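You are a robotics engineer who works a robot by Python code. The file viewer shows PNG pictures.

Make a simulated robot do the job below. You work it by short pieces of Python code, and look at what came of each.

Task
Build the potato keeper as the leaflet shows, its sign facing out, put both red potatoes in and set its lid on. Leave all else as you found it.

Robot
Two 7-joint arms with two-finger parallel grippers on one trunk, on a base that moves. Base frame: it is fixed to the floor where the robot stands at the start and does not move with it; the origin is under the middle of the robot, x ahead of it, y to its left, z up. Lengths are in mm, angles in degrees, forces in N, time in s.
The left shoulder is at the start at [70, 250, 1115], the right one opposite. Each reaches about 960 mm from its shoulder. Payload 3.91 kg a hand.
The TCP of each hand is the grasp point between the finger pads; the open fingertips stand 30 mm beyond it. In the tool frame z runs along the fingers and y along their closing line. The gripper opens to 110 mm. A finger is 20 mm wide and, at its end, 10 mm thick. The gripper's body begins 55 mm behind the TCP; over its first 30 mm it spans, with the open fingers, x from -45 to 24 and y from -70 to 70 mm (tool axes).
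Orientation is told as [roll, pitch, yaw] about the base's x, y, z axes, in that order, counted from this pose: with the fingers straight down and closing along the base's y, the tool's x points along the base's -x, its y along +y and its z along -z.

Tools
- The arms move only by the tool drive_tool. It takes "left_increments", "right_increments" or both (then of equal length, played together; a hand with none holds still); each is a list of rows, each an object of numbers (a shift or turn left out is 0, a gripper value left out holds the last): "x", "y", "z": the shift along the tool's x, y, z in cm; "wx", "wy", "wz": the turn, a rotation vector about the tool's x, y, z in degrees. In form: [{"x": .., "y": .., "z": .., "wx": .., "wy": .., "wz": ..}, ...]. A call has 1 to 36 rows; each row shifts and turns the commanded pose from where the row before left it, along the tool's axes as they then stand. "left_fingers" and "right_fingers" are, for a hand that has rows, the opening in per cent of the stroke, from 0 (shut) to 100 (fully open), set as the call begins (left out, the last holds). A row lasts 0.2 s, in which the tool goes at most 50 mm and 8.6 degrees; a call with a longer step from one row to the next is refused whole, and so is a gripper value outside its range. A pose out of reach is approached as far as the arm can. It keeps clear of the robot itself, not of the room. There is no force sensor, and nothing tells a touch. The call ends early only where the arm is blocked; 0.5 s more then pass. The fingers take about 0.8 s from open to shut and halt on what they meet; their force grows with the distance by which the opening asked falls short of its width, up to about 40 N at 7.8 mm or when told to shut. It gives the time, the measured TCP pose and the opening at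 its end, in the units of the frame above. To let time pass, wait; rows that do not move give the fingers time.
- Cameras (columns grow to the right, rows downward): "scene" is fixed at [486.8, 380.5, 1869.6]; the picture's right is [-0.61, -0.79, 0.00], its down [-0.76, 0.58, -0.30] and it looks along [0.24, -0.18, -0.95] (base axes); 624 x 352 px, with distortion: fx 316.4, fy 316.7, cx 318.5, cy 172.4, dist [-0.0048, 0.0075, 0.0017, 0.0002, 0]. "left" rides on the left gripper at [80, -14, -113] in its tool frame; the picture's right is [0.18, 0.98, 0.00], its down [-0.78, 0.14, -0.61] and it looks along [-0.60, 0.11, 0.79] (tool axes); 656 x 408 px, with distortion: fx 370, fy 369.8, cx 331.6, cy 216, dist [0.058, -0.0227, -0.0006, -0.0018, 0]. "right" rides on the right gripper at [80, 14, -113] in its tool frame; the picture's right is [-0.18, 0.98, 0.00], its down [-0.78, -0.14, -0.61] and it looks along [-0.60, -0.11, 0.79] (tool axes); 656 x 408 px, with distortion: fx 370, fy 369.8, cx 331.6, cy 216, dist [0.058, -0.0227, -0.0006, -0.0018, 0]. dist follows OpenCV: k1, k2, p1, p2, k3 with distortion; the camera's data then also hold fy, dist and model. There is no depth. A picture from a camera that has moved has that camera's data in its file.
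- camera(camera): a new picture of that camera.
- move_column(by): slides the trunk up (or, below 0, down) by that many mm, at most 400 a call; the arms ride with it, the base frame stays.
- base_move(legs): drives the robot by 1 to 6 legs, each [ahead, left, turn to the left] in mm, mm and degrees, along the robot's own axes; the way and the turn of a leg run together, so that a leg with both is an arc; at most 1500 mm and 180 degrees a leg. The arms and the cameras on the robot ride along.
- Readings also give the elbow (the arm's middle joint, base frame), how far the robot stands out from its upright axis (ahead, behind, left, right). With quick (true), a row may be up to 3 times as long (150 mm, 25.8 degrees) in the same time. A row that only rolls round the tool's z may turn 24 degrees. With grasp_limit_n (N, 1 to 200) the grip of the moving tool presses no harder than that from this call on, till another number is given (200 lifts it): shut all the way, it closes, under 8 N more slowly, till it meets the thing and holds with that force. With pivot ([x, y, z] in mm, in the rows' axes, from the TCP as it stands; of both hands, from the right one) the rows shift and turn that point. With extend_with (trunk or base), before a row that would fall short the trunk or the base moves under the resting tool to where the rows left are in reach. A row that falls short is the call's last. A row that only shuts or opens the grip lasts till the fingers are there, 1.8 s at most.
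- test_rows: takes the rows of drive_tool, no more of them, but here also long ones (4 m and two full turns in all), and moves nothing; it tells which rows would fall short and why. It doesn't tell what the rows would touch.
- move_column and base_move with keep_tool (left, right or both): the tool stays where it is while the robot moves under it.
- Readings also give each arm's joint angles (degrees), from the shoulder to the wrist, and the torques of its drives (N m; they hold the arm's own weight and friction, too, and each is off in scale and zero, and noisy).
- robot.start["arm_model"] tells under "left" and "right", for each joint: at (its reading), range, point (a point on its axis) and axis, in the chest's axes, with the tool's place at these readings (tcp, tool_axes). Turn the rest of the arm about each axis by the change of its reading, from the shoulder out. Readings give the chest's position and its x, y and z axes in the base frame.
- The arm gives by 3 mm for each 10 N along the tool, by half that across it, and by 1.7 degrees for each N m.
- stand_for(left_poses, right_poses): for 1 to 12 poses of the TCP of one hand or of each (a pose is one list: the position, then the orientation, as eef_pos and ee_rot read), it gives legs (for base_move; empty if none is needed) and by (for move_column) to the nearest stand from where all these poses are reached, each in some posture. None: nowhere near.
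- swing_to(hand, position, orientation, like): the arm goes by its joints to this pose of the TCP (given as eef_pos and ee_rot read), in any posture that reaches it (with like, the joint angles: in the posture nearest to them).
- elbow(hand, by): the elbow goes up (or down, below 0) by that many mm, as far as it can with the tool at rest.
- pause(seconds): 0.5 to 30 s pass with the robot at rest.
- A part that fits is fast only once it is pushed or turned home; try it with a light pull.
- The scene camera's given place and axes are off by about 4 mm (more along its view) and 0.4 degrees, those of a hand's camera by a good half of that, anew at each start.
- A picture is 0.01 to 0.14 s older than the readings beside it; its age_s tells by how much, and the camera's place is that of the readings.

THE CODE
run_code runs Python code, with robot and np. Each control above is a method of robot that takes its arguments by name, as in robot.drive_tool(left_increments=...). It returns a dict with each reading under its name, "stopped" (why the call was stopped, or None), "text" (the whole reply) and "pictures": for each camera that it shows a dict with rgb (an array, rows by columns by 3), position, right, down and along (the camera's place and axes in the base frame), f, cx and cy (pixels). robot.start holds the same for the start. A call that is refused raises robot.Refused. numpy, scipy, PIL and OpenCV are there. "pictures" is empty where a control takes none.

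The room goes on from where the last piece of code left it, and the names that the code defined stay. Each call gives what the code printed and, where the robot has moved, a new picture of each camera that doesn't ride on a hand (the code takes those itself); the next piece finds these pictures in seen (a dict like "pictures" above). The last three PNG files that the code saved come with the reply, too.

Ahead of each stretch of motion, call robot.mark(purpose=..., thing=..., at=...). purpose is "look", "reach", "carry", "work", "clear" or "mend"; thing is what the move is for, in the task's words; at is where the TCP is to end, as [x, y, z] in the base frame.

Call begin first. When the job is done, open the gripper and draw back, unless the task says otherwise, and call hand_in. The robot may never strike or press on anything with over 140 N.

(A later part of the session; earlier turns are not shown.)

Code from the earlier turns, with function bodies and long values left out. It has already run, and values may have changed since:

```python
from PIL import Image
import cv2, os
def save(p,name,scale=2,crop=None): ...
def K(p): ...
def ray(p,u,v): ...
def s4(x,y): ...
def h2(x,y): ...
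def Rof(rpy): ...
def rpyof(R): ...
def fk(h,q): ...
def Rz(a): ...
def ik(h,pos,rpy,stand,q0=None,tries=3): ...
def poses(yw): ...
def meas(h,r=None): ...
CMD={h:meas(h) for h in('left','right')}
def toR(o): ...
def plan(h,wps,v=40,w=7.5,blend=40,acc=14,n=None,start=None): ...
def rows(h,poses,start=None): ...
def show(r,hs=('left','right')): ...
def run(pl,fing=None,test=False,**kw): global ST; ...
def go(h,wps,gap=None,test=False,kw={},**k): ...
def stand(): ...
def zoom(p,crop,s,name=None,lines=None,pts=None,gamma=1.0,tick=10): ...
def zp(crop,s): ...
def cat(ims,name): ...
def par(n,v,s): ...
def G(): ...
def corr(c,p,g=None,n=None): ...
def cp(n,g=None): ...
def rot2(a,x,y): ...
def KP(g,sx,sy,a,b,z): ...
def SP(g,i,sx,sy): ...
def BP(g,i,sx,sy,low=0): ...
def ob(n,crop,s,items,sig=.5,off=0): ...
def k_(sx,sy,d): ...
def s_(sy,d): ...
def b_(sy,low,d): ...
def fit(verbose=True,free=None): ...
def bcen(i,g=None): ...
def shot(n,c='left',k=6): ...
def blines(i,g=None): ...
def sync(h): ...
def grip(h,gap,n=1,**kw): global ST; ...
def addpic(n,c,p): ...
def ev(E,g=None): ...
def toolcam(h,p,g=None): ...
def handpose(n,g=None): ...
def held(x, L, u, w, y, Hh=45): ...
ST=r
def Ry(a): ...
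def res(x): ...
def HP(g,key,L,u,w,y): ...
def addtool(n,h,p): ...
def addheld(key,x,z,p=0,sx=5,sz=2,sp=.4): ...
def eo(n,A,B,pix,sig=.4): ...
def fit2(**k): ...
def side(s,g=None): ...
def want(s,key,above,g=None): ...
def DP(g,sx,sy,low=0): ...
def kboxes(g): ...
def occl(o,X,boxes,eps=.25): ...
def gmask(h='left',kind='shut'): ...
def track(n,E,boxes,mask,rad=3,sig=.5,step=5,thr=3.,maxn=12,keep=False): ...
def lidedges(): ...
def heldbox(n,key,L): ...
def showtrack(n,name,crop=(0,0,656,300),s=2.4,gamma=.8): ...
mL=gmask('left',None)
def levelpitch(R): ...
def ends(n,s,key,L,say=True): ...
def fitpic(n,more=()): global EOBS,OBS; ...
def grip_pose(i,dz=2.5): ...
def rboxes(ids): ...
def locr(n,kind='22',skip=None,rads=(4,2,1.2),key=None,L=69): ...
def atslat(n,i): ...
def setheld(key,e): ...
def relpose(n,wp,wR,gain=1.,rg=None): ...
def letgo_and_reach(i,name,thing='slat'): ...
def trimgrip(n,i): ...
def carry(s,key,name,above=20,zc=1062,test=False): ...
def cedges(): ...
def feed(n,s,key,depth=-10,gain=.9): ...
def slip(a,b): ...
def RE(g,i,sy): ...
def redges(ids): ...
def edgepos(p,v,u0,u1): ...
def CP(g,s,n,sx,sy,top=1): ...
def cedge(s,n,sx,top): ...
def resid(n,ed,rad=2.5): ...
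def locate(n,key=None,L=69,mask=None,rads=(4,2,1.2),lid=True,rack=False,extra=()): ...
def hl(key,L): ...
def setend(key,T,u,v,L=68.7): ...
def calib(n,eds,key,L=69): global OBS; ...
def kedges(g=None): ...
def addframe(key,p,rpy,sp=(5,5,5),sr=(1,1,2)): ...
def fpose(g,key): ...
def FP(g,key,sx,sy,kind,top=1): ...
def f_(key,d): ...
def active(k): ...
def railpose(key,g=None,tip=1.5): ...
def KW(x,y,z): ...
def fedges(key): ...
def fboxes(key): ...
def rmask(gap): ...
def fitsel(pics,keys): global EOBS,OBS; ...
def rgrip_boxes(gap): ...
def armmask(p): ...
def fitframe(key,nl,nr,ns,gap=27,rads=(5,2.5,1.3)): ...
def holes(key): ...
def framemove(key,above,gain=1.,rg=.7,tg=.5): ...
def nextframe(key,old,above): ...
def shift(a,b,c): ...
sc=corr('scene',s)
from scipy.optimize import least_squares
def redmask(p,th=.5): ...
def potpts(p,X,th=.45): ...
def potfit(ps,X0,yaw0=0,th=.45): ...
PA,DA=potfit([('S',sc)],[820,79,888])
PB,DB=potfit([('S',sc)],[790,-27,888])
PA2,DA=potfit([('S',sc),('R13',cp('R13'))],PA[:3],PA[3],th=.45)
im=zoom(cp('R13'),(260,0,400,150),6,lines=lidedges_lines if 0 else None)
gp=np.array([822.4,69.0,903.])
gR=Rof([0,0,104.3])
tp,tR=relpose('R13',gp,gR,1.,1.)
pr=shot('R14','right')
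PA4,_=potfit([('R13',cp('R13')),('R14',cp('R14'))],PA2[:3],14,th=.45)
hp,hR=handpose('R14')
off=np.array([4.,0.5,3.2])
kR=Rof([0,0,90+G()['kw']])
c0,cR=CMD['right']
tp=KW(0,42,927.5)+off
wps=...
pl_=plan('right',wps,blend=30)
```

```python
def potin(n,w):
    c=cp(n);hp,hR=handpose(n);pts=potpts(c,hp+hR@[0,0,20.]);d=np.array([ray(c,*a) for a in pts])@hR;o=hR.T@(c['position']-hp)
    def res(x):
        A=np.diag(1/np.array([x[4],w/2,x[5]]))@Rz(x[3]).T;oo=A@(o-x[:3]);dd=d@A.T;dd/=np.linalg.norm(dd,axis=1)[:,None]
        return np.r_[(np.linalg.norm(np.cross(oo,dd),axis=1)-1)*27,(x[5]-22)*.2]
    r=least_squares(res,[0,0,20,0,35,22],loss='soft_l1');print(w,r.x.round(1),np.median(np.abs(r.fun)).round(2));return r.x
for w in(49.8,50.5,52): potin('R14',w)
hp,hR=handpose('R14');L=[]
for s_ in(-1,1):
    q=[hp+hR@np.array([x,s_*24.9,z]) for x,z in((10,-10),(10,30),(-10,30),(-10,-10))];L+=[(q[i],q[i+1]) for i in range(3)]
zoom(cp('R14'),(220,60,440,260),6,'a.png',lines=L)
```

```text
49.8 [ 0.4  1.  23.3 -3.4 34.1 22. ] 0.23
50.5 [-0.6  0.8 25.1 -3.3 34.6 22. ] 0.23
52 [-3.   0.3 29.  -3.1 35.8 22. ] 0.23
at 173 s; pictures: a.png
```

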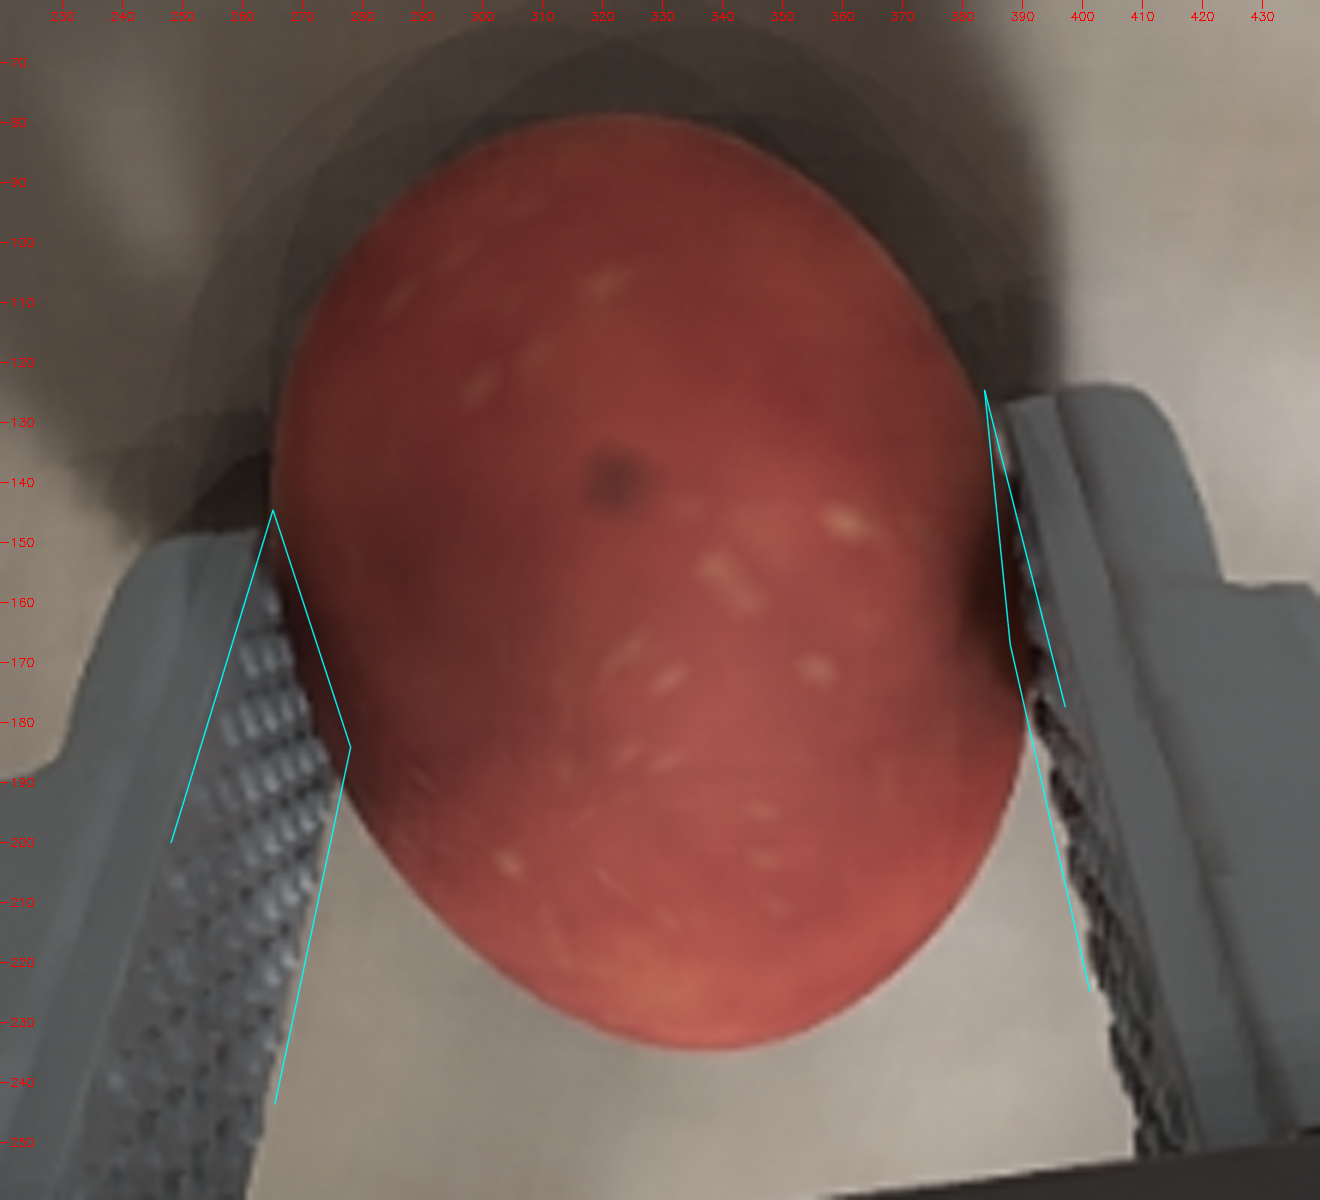

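```python
robot.mark(purpose='carry',thing='red potato',at=[float(x) for x in KW(0,42,927.5)])
r=run({'right':pl_});print(r['right_joint torques'])
pr=shot('R15','right');pL=shot('L71','left');print(hp:=handpose('R15')[0], Rz(G()['kw']).T@(hp-KW(0,0,0)))
save(pr,'a.png',2);save(pL,'b.png',2)
```

```text
right t 177.3 [643.9 398.9 926.1] [0.4, 0.4, 83.5] gap 49.8 | err [-4.7  0.7 -4.6] [-0.35  0.44  0.58] | q [ 93   5 -92 115  92 -88  -4] z 1115.3
[20.65, 0.82, 8.67, 0.07, 0.25, -0.21, 0.19]
[642.46050081 397.76639788 927.06090928] [ -2.10385181  41.81272667 927.06090928]
at 177 s; pictures: scene, a.png, b.png
```

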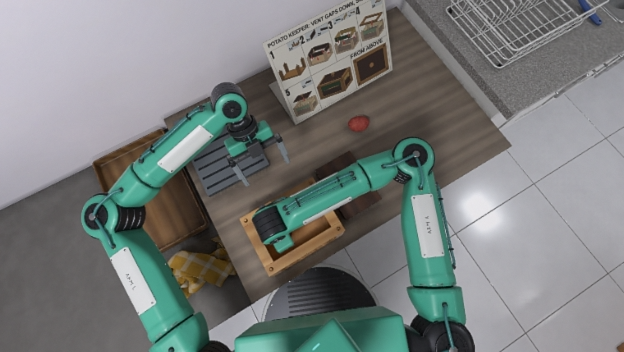

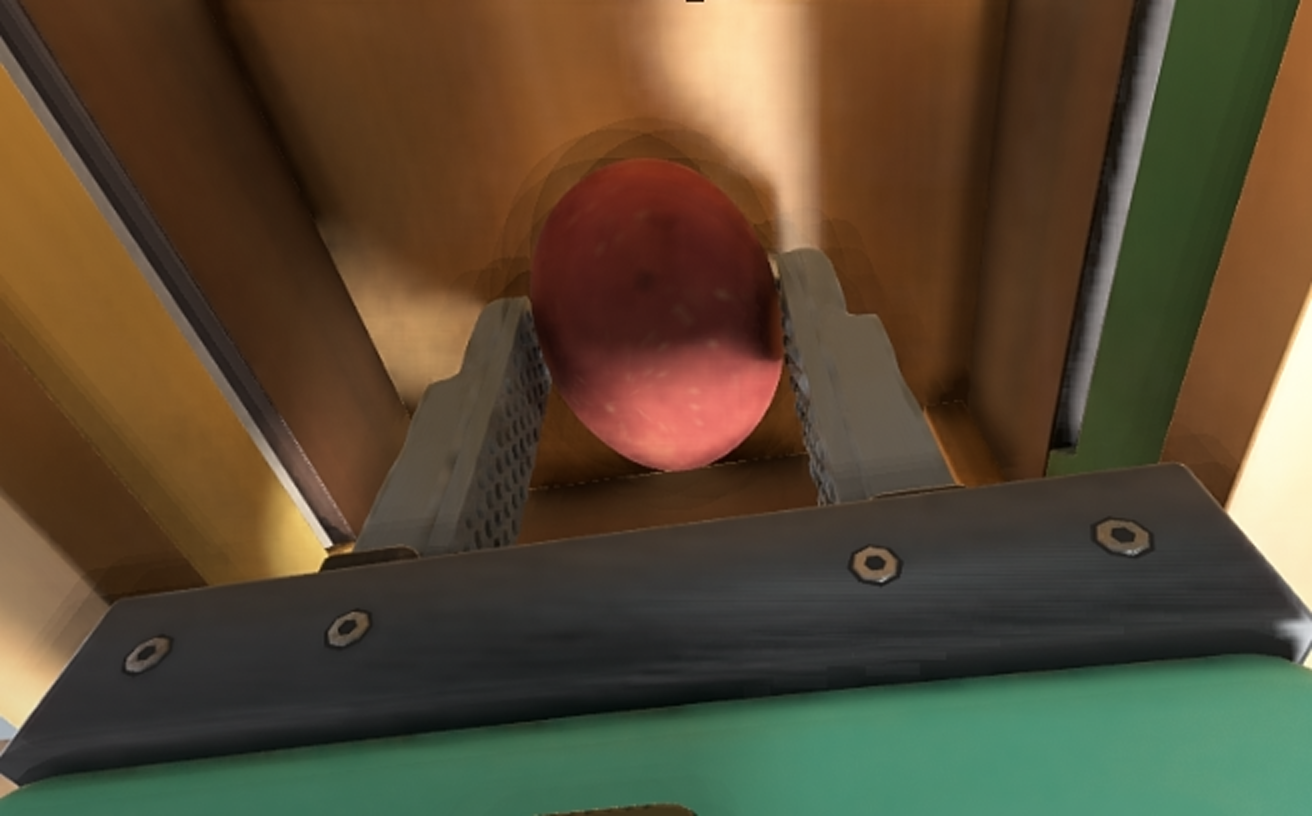

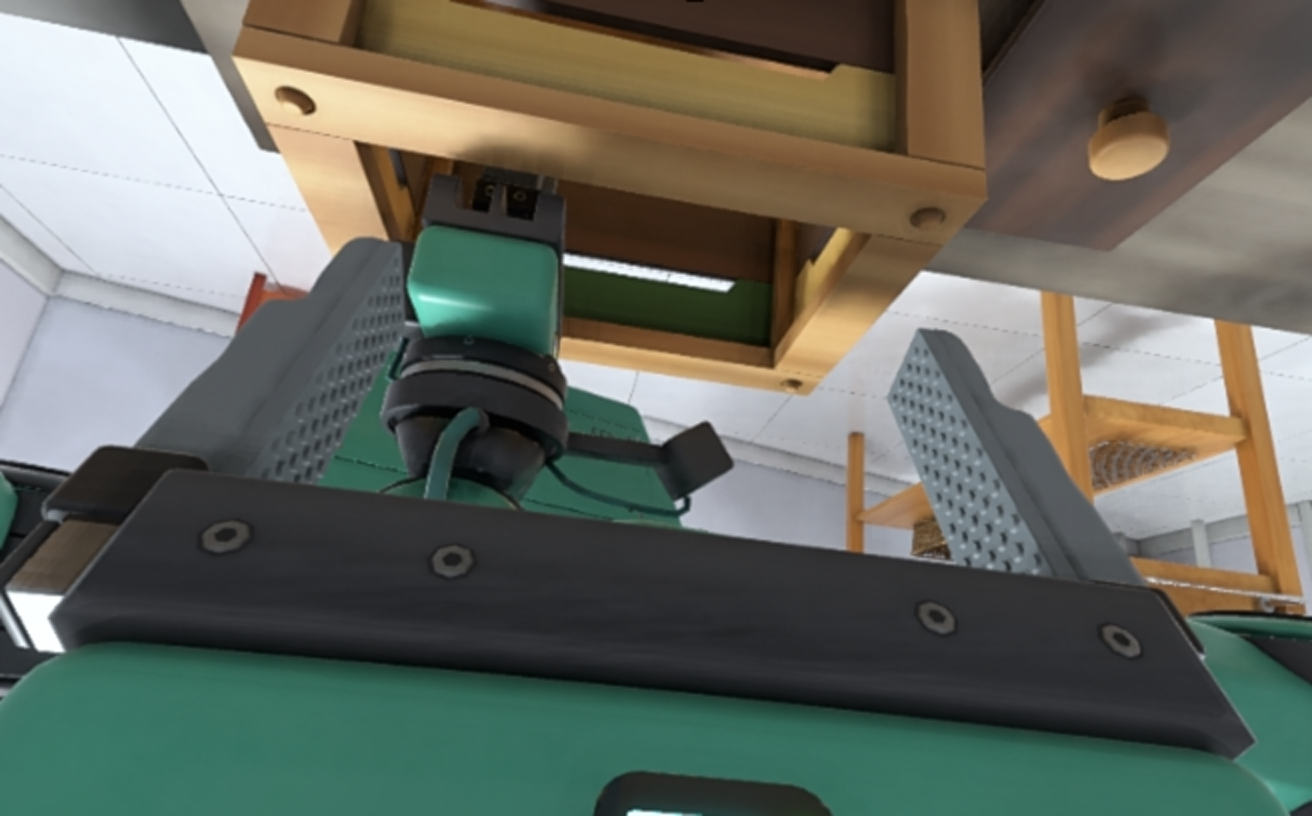

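```python
c=cp('R15');hp,hR=handpose('R15');o=hR.T@(c['position']-hp)
for u,v in((60,300),(592,231),(0,392),(655,318)):
    d=hR.T@ray(c,u,v);print([ (o+d*(z-o[2])/d[2]).round(1) for z in(-55,-58)])
g=G();print({k:round(g[k],1) for k in('fA','fB','fa','fb','ft')})
nextframe('f6','f5',0.3)
for rad in(4,2,1.2):
    bx=kboxes(G())+fboxes('f6');track('L70',kedges()+lidedges()+fedges('f6'),bx,mL,rad);fitsel(['L70'],['f6'+k for k in'xyzuvw'])
print(holes('f6'))
for rad in(4,2,1.2):
    bx=kboxes(G())+fboxes('f6');track('L71',kedges()+lidedges()+fedges('f6'),bx+rgrip_boxes(50),mL,rad);fitsel(['L71'],[])
L=[]
for hw,col in((55,(0,255,255)),(62,(255,255,0))):
    q=[hp+hR@np.array([x,-hw*s_,-55]) for x,s_ in((-15,1),(15,1),(15,-1),(-15,-1))]
    L+=[(q[i],q[(i+1)%4],col) for i in range(4)]
zoom(cp('L71'),(170,50,330,190),8,'a.png',lines=L,gamma=.7)
zoom(cp('L71'),(170,50,330,190),8,'b.png',gamma=.6)
```

```text
[array([ 20. , -57.3, -55. ]), array([ 23. , -53.4, -58. ])]
[array([ 20.1,  57.2, -55. ]), array([ 23.1,  55. , -58. ])]
[array([-14. , -98.8, -55. ]), array([ -9.2, -92.7, -58. ])]
[array([-11.1,  77.8, -55. ]), array([ -6.5,  74.5, -58. ])]
{'fA': np.float64(89.8), 'fB': np.float64(120.0), 'fa': np.float64(27.7), 'fb': np.float64(27.7), 'ft': np.float64(11.2)}
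holes over pegs (BL,BR,FR,FL) [[-0.43, -0.03, -0.17], [-0.21, 0.06, -0.01], [-0.11, -0.1, -0.04], [-0.34, -0.19, -0.21]] tilt -0.04 -0.01 yaw 0.06
[[-0.4336566  -0.03262777 -0.17062656]
 [-0.20853905  0.06346805 -0.00636044]
 [-0.11253569 -0.0977775  -0.04493143]
 [-0.33765325 -0.19387332 -0.20919755]]
at 177 s; pictures: a.png, b.png
```

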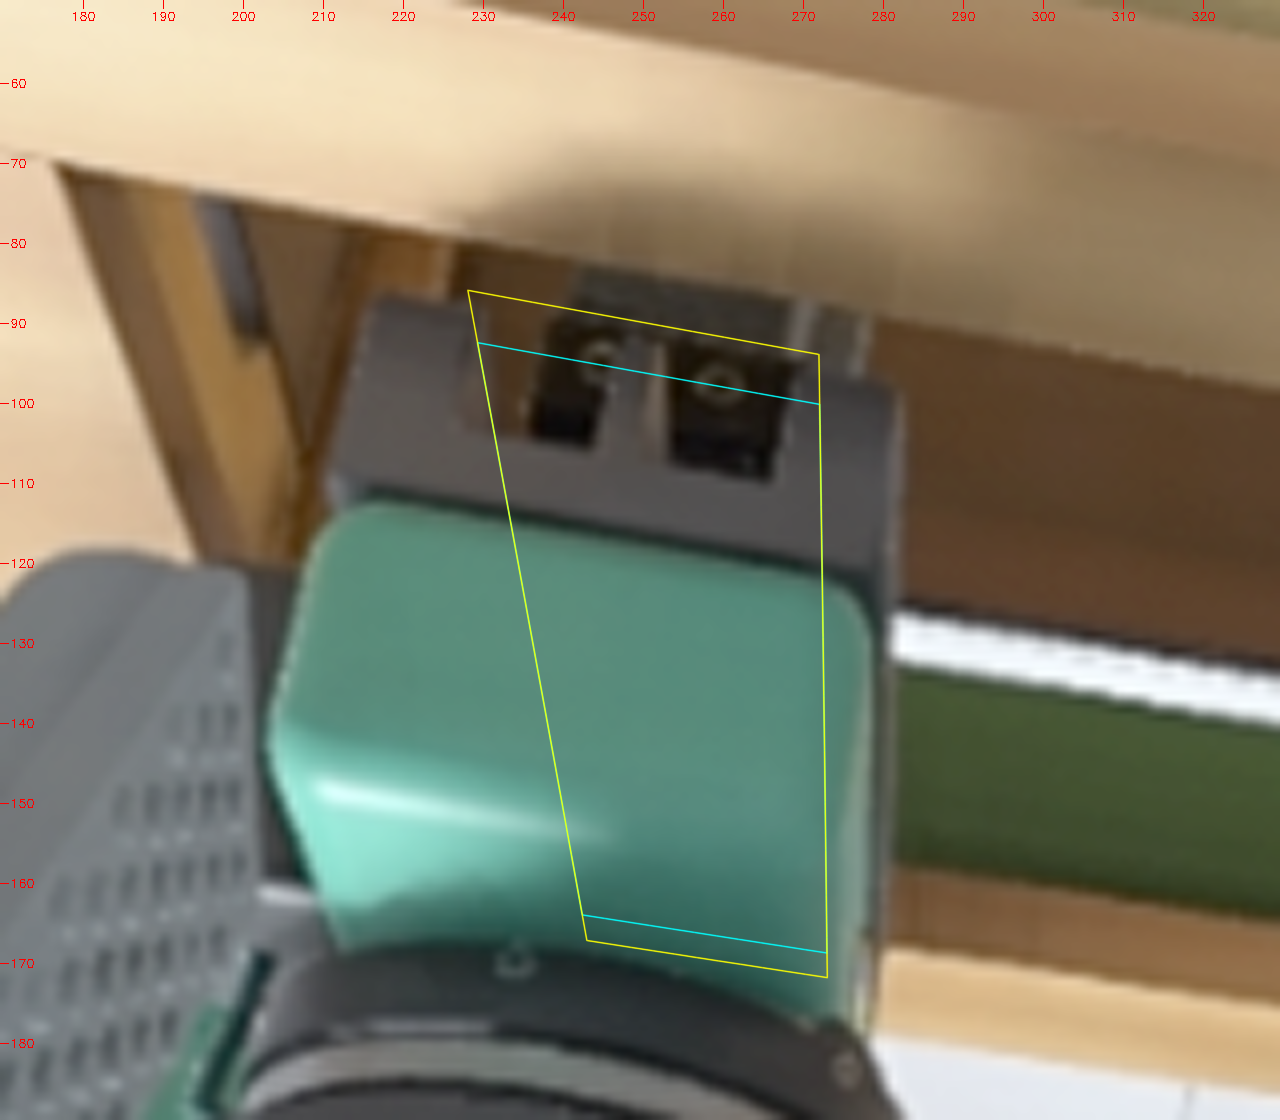

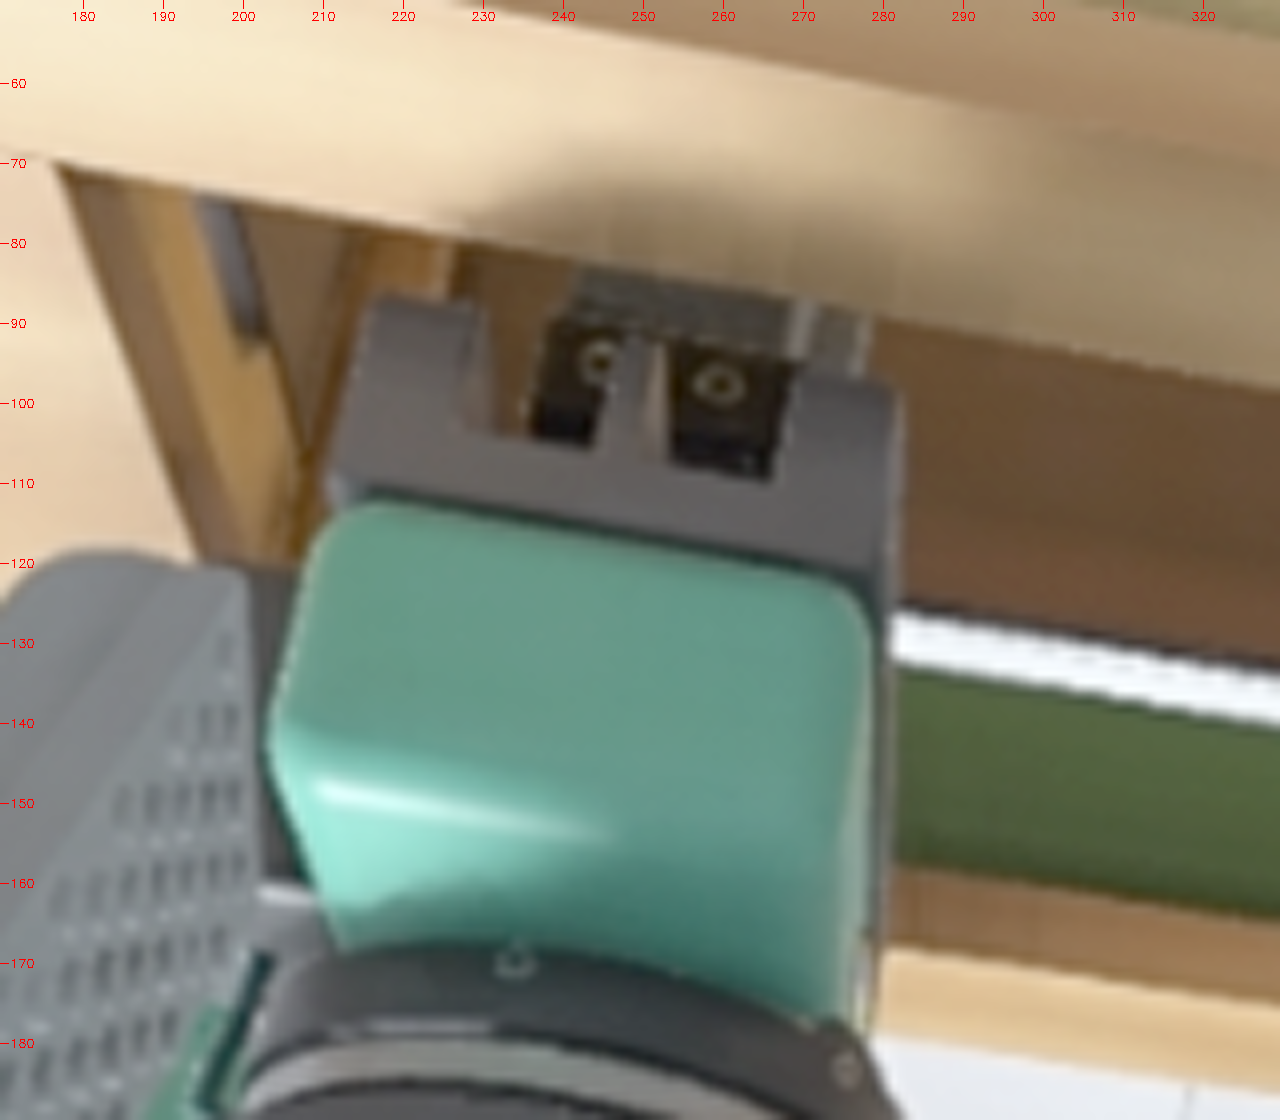

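```python
c0,cR=CMD['right'];ex=Rz(G()['kw'])[:,0]
tp=c0+ex*2.0+[0,0,-8.5]
robot.mark(purpose='carry',thing='red potato',at=[float(x) for x in KW(0,42,918.5)])
r=go('right',[(tp,cR)],v=8);print(r['right_joint torques'])
INK=CMD['right'][0]-KW(0,42,918.5);print(INK)
robot.mark(purpose='clear',thing='red potato',at=[float(x) for x in KW(0,42,1030)])
grip('right',68)
pr=shot('R16','right');save(pr,'a.png',2);pL=shot('L72','left');zoom(cp('L72'),(170,50,330,190),6,'b.png',gamma=.6)
print(Rz(G()['kw']).T@(handpose('R16')[0]-KW(0,0,0)))
```

```text
right t 178.1 [646.5 396.6 920.6] [0.2, 0.4, 83.5] gap 49.8 | err [-4.1 -1.3 -1.6] [-0.37  0.25  0.58] | q [ 93   5 -93 115  91 -87  -4] z 1115.4
[19.26, -0.07, 7.31, -0.48, 0.23, 0.17, 0.12]
[5.98474013 0.25340999 3.7       ]
right t 178.7 [646.9 398.6 918.1] [0.3, 0.4, 83.5] gap 67.8 | err [-3.7  0.7 -4.1] [-0.36  0.35  0.58] | q [ 92   5 -93 115  91 -87  -4] z 1115.2
[  0.67267268  40.51406509 917.715052  ]
at 179 s; pictures: scene, a.png, b.png
```

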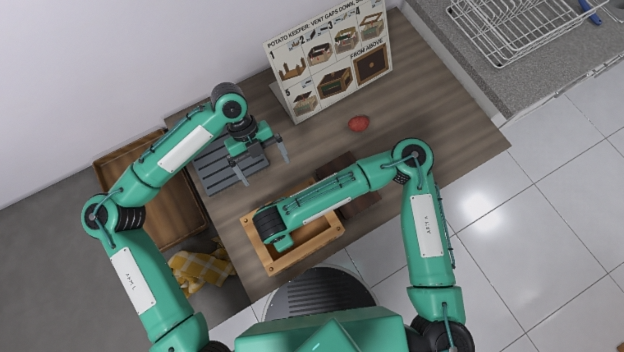

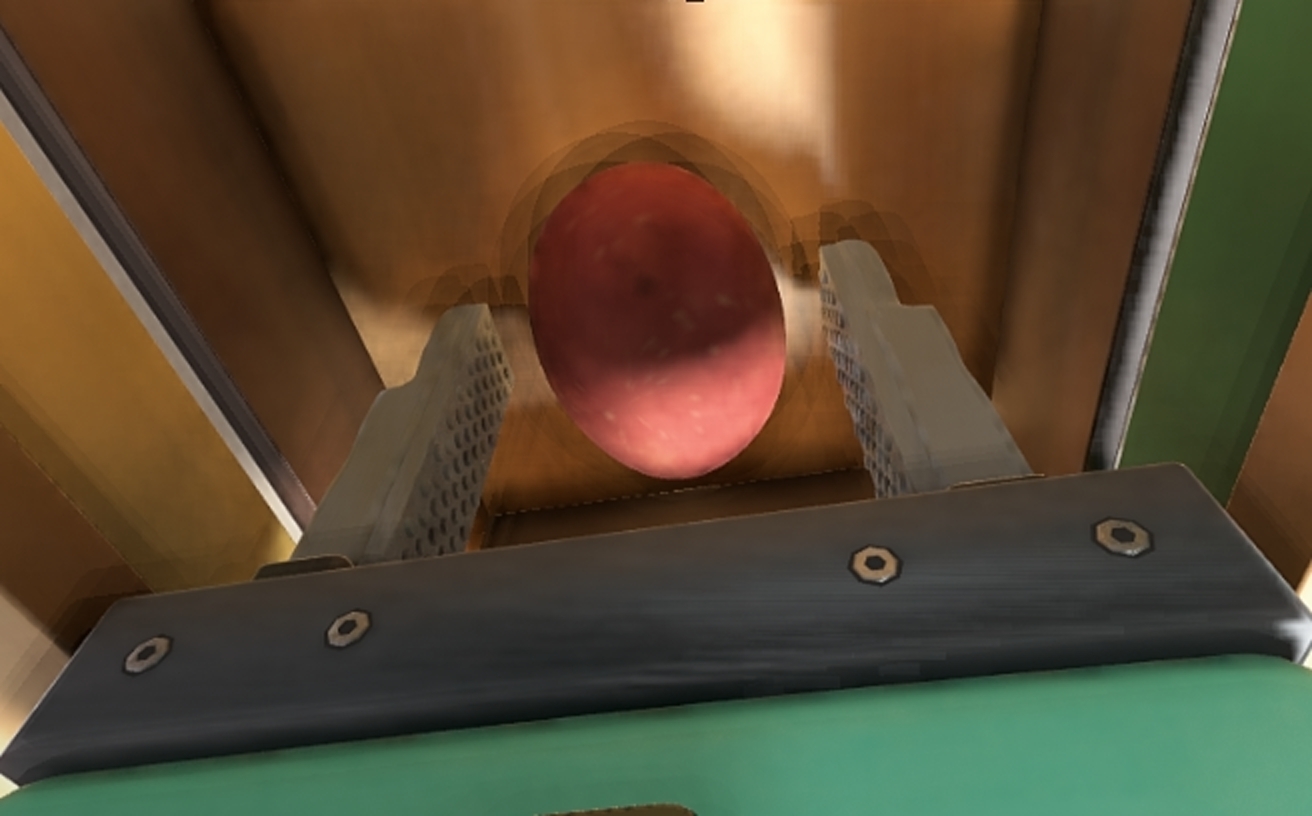

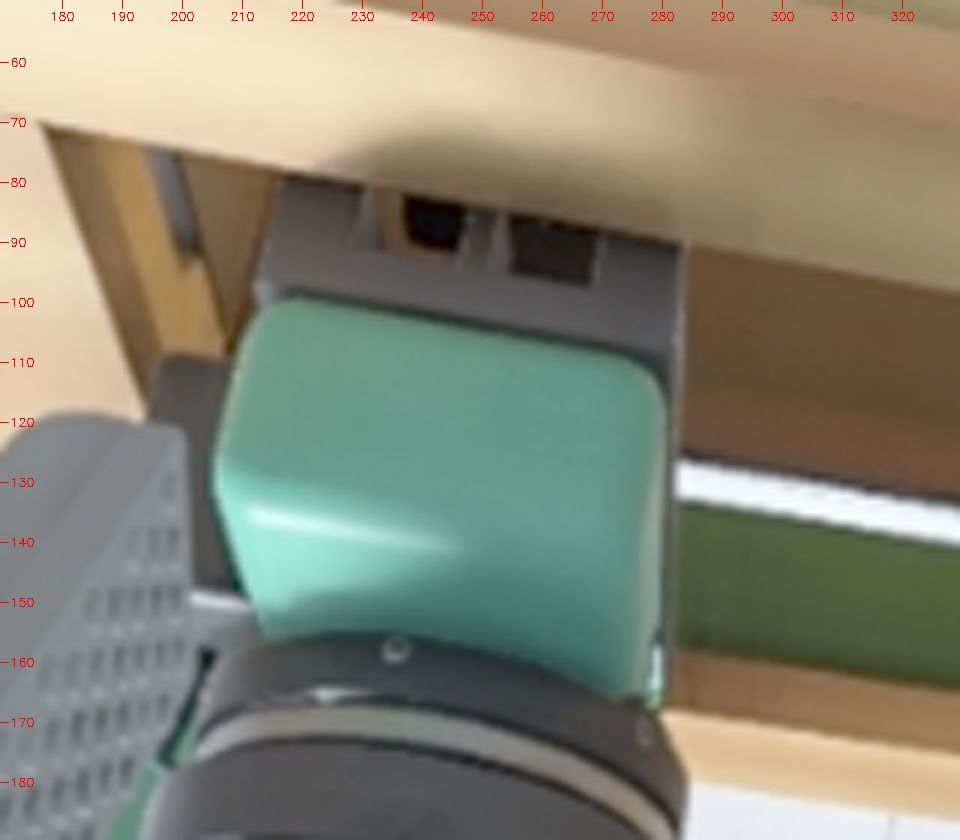

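```python
c0,cR=CMD['right']
hov=np.array([795.,-34,1000]);hR_=Rof([0,0,68])
wps=[(c0+[0,0,45],cR,18),(np.r_[c0[:2],1045],cR,30),((660,190,1040),Rof([0,0,78])),(hov,hR_)]
pl_=plan('right',wps,blend=28);print([p.round().tolist() for p,_ in pl_])
robot.mark(purpose='reach',thing='red potato',at=[791.,-34.,902.])
r=run({'right':pl_})
pr=shot('R17','right');save(pr,'a.png',2)
PB3,_=potfit([('R17',cp('R17'))],PB[:3],PB[3],th=.45)
PB2,_=potfit([('S',sc),('R17',cp('R17'))],PB[:3],PB[3],th=.45)
print(handpose('R17')[0])
```

```text
[[651.0, 398.0, 933.0], [651.0, 398.0, 950.0], [651.0, 398.0, 968.0], [651.0, 398.0, 992.0], [651.0, 398.0, 1021.0], [651.0, 381.0, 1043.0], [653.0, 343.0, 1044.0], [655.0, 305.0, 1043.0], [657.0, 266.0, 1042.0], [658.0, 227.0, 1041.0], [664.0, 189.0, 1039.0], [681.0, 155.0, 1034.0], [701.0, 122.0, 1028.0], [721.0, 89.0, 1022.0], [741.0, 56.0, 1016.0], [761.0, 23.0, 1010.0], [779.0, -7.0, 1005.0], [790.0, -26.0, 1001.0], [795.0, -34.0, 1000.0]]
right t 183.5 [ 793.8  -33.  1000. ] [-0.1, 0.2, 68.4] gap 67.8 | err [-1.2  1.   0. ] [-0.22 -0.02  0.4 ] | q [ 95  31 -87  73  92 -97 -57] z 1112.5
[789.9 -35.  885.5 -32.   25.5  34.5  23.8] [('R17', 0.3)]
[791.2 -33.1 881.5 -30.   26.2  36.   20.3] [('S', 0.8), ('R17', 0.4)]
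[793.024052   -33.90538943 998.65530138]
at 184 s; pictures: scene, a.png
```

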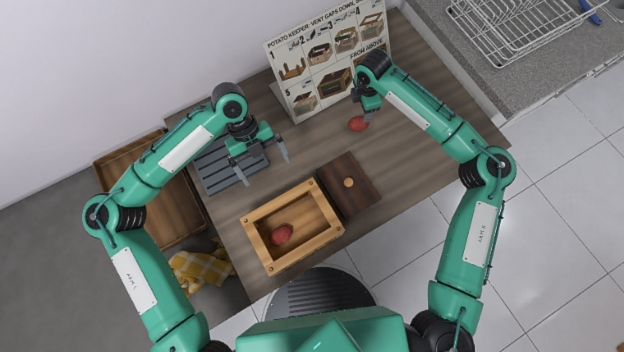

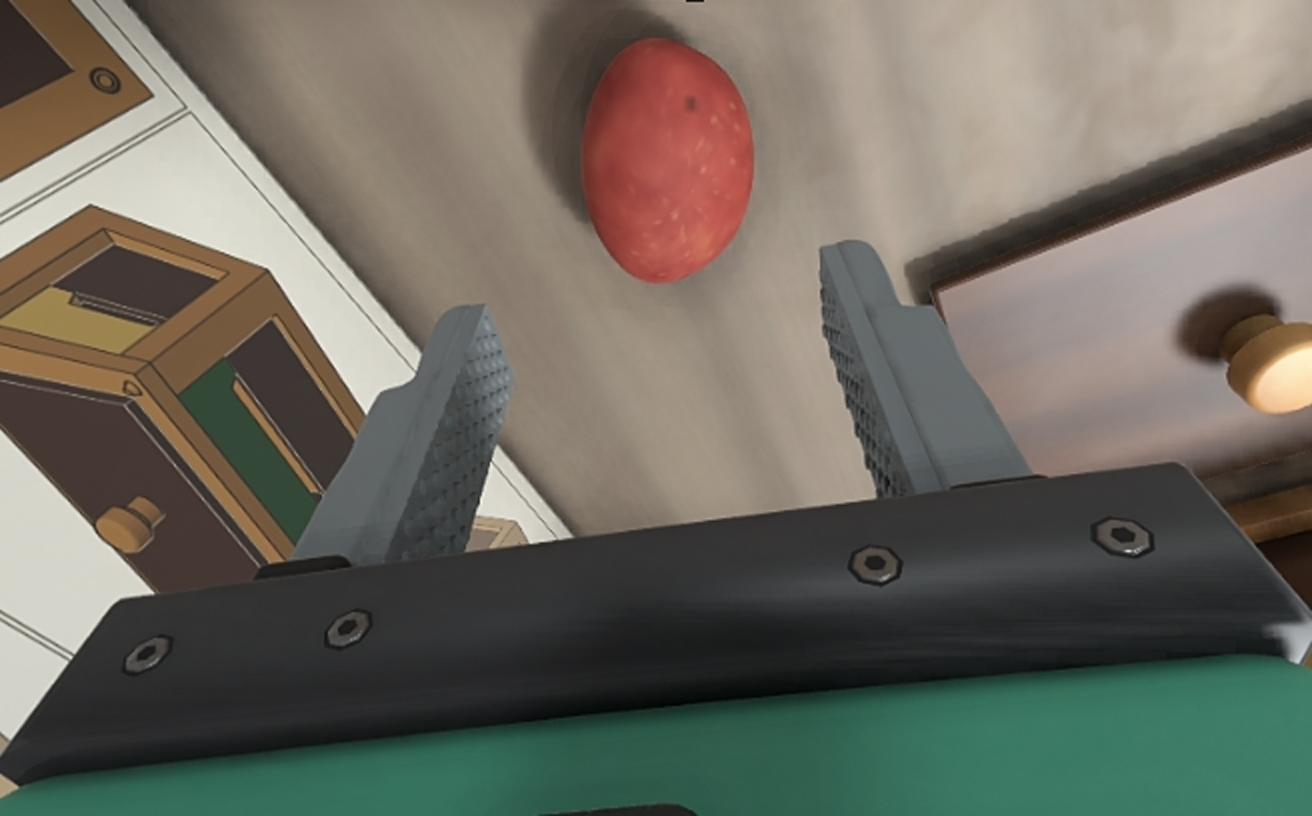

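```python
gp=np.array([790.8,-33.7,903.]);gR=Rof([0,0,59])
tp,tR=relpose('R17',gp,gR,1.,1.);tp=tp+[0,0,.5]
robot.mark(purpose='reach',thing='red potato',at=gp.tolist())
go('right',[(np.r_[tp[:2],955],tR),(tp,tR,18)],blend=15,gap=74)
grip('right',0,grasp_limit_n=25)
pr=shot('R18','right');save(pr,'a.png',2)
print(handpose('R18')[0]);potin('R18',ST['right_finger_gap']+.4)
zoom(cp('R17'),(0,90,200,310),6,'b.png',tick=1000)
```

```text
right t 185.1 [791.3 -31.8 904.5] [0.2, 0.2, 59.0] gap 73.9 | err [-1.5  2.  -0.3] [-0.18  0.3   0.25] | q [ 87  32 -88  75  87 -90 -47] z 1116.0
right t 186.3 [791.2 -31.6 904.4] [0.1, 0.2, 59.0] gap 51.2 | err [-1.6  2.2 -0.4] [-0.23  0.22  0.25] | q [ 87  32 -88  75  87 -90 -47] z 1116.0
[788.98827689 -32.65047825 904.09173906]
51.6 [ 1.5 -0.3 20.4  1.8 34.1 22.2] 0.31
at 186 s; pictures: scene, a.png, b.png
```

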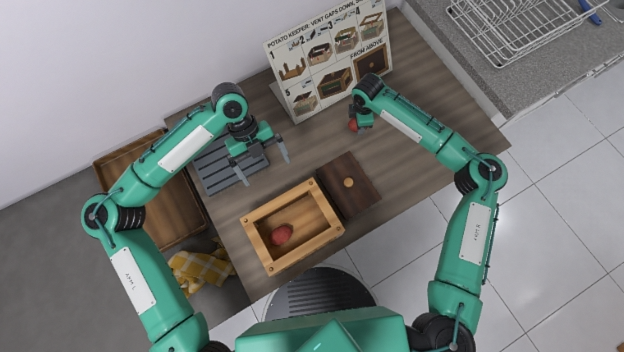

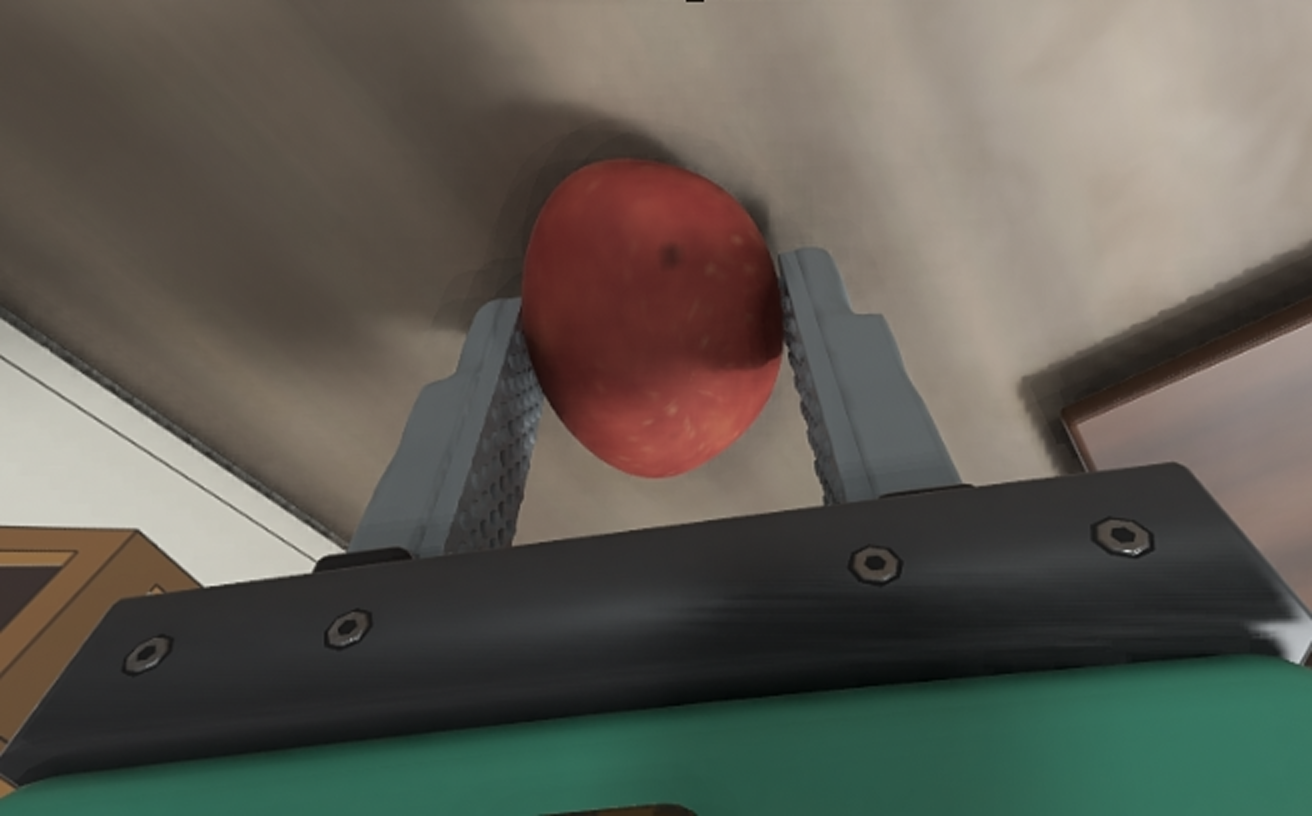

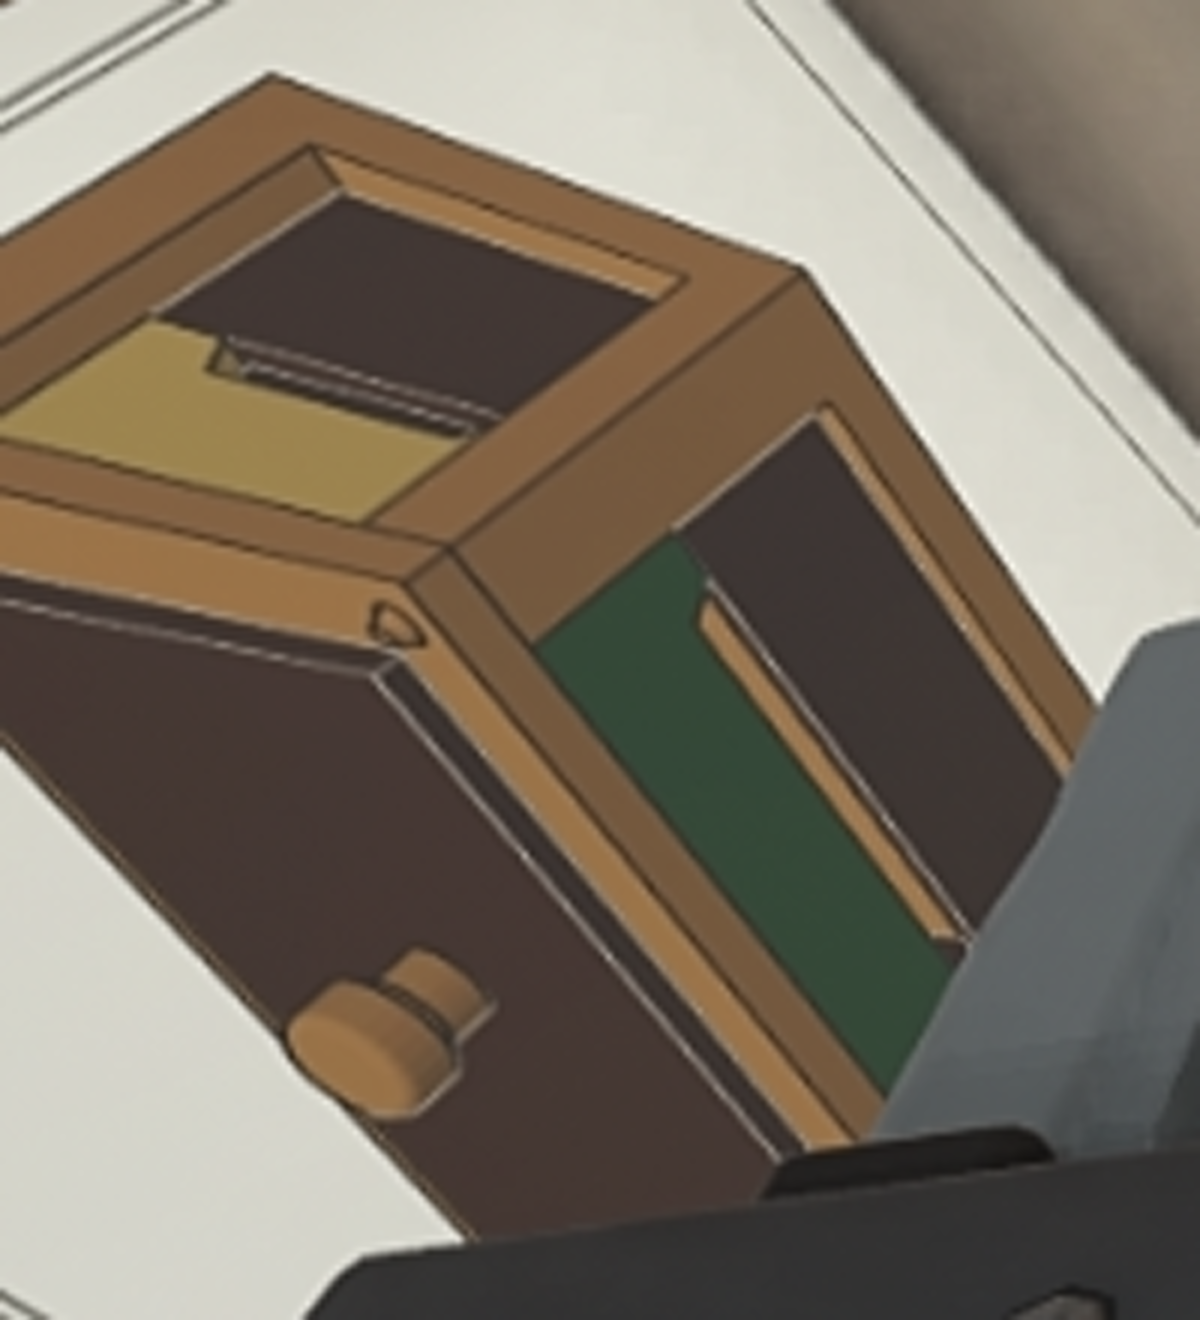

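```python
c0,cR=CMD['right'];kR=Rof([0,0,90+G()['kw']-.3]);tp=KW(0,-42,919.)+[5.3,0,3.7]
wps=[(c0+[0,0,70],cR,30),((690,130,1050),Rof([0,0,75])),((645,230,1055),kR),(np.r_[tp[:2],1055],kR),(np.r_[tp[:2],945],kR,28),(tp,kR,8)]
pl_=plan('right',wps,blend=28);print([p.round().tolist() for p,_ in pl_])
robot.mark(purpose='carry',thing='red potato',at=[float(x) for x in KW(0,-42,919)])
r=run({'right':pl_});print(r['right_joint torques'])
pr=shot('R19','right');pL=shot('L73','left');print(Rz(G()['kw']).T@(handpose('R19')[0]-KW(0,0,0)))
save(pr,'a.png',2);save(pL,'b.png',2)
```

```text
[[793.0, -34.0, 915.0], [793.0, -34.0, 938.0], [791.0, -30.0, 966.0], [777.0, -9.0, 986.0], [758.0, 22.0, 1000.0], [739.0, 52.0, 1014.0], [720.0, 82.0, 1028.0], [701.0, 113.0, 1042.0], [683.0, 146.0, 1050.0], [667.0, 180.0, 1053.0], [652.0, 216.0, 1054.0], [644.0, 253.0, 1055.0], [641.0, 291.0, 1055.0], [640.0, 313.0, 1039.0], [640.0, 314.0, 1012.0], [640.0, 314.0, 985.0], [640.0, 314.0, 959.0], [640.0, 314.0, 945.0], [640.0, 314.0, 937.0], [640.0, 314.0, 929.0], [640.0, 314.0, 923.0]]
right t 191.6 [634.6 315.3 919.3] [0.2, 0.2, 83.1] gap 51.2 | err [-4.9  1.  -3.4] [-0.17  0.22  0.48] | q [ 91  18 -92 121  90 -88 -11] z 1116.7
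[20.8, 0.11, 6.85, 0.68, 0.21, -0.09, 0.13]
[ -0.71818188 -41.84407927 919.4186047 ]
at 192 s; pictures: scene, a.png, b.png
```

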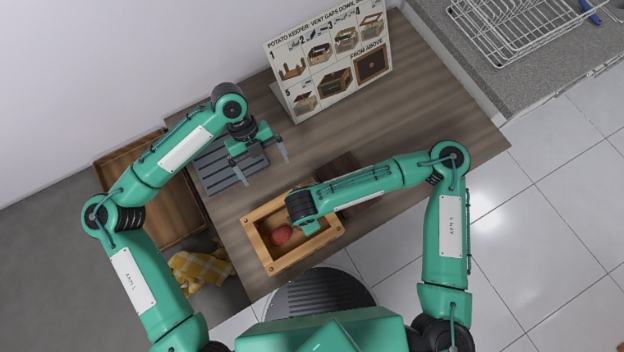

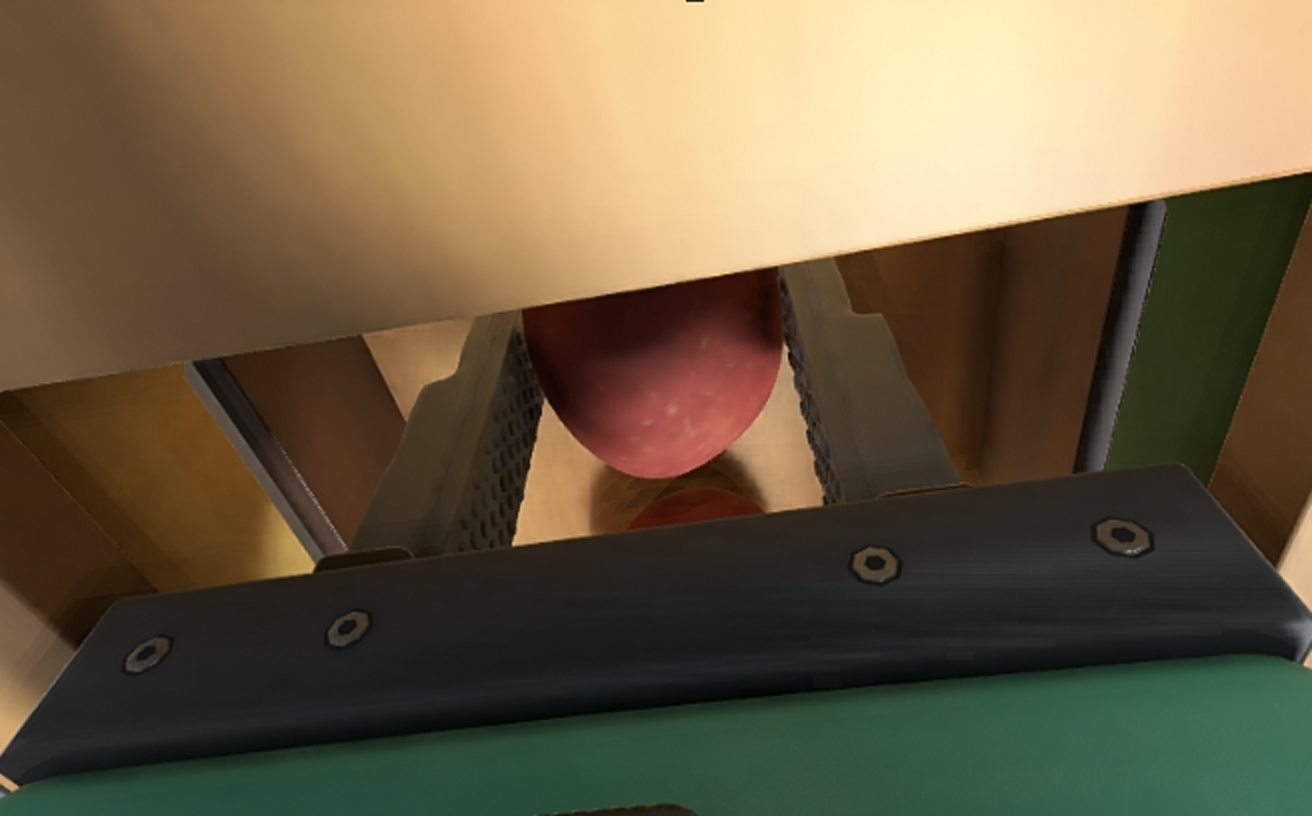

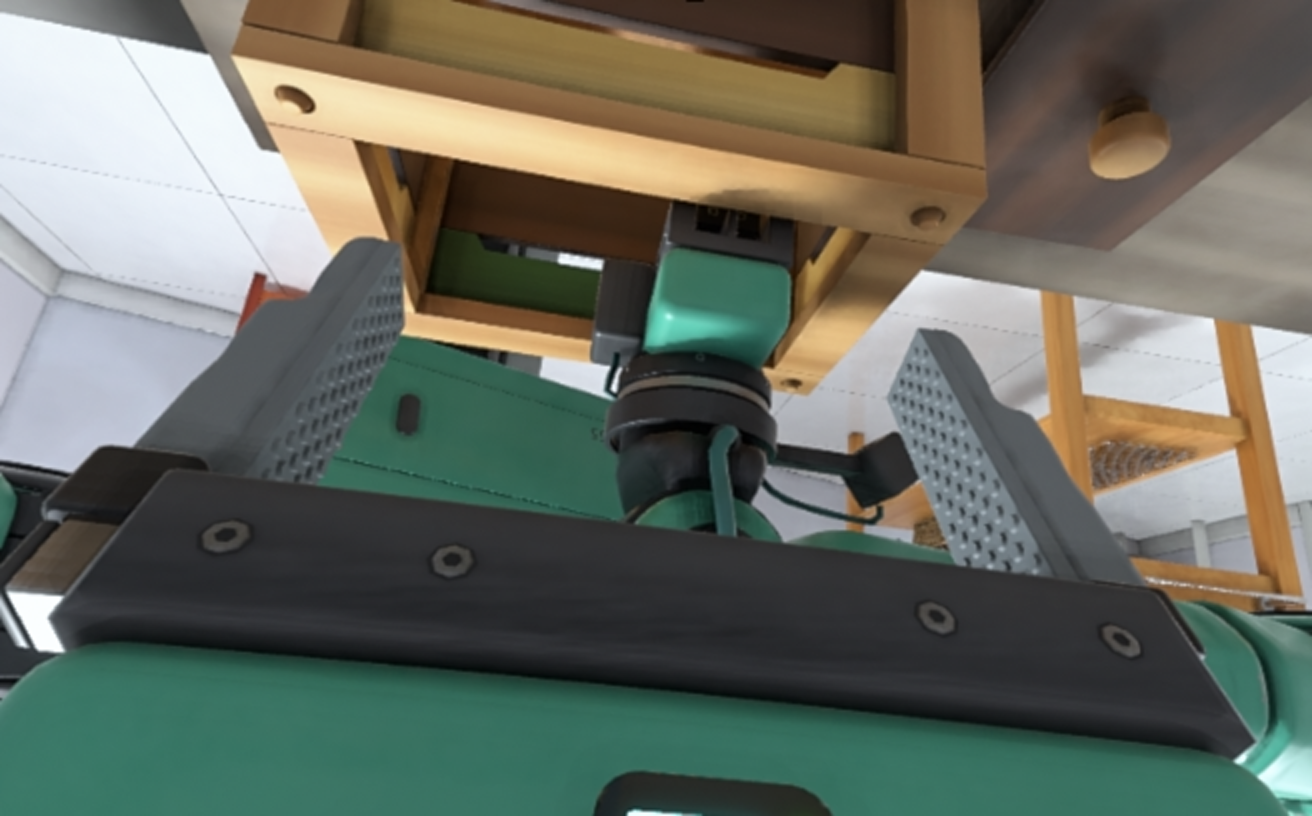

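```python
robot.mark(purpose='clear',thing='red potato',at=[float(x) for x in KW(0,-42,1030)])
grip('right',68)
g=G();c0,cR=CMD['right']
hov=np.array([g['lx']+4.5,g['ly'],975]);hR_=Rof([0,0,90+g['lw']-.3])
wps=[(c0+[0,0,45],cR,18),(np.r_[c0[:2],1040],cR,30),((650,170,1040),hR_),(np.r_[hov[:2],1010],hR_),(hov,hR_)]
pl_=plan('right',wps,blend=25);print([p.round().tolist() for p,_ in pl_])
robot.mark(purpose='reach',thing='lid',at=[float(g['lx']),float(g['ly']),907.])
r=run({'right':pl_})
pr=shot('R20','right');save(pr,'a.png',2);pL=shot('L74','left');save(pL,'b.png',2)
```

```text
right t 192.4 [635.6 315.7 918. ] [0.3, 0.2, 83.1] gap 68.4 | err [-3.9  1.4 -4.7] [-0.16  0.32  0.48] | q [ 91  18 -92 120  90 -88 -11] z 1116.7
[[640.0, 314.0, 932.0], [640.0, 314.0, 949.0], [640.0, 314.0, 966.0], [640.0, 314.0, 988.0], [640.0, 314.0, 1015.0], [640.0, 301.0, 1038.0], [643.0, 265.0, 1040.0], [646.0, 228.0, 1040.0], [648.0, 191.0, 1040.0], [652.0, 156.0, 1029.0], [655.0, 135.0, 1004.0], [655.0, 132.0, 984.0], [655.0, 132.0, 975.0]]
right t 195.4 [652.6 132.9 971.7] [0.0, 0.2, 83.7] gap 68.4 | err [-2.4  1.  -3.3] [-0.2   0.02  0.61] | q [ 92  40 -85 115  94 -95 -38] z 1117.1
at 195 s; pictures: scene, a.png, b.png
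```

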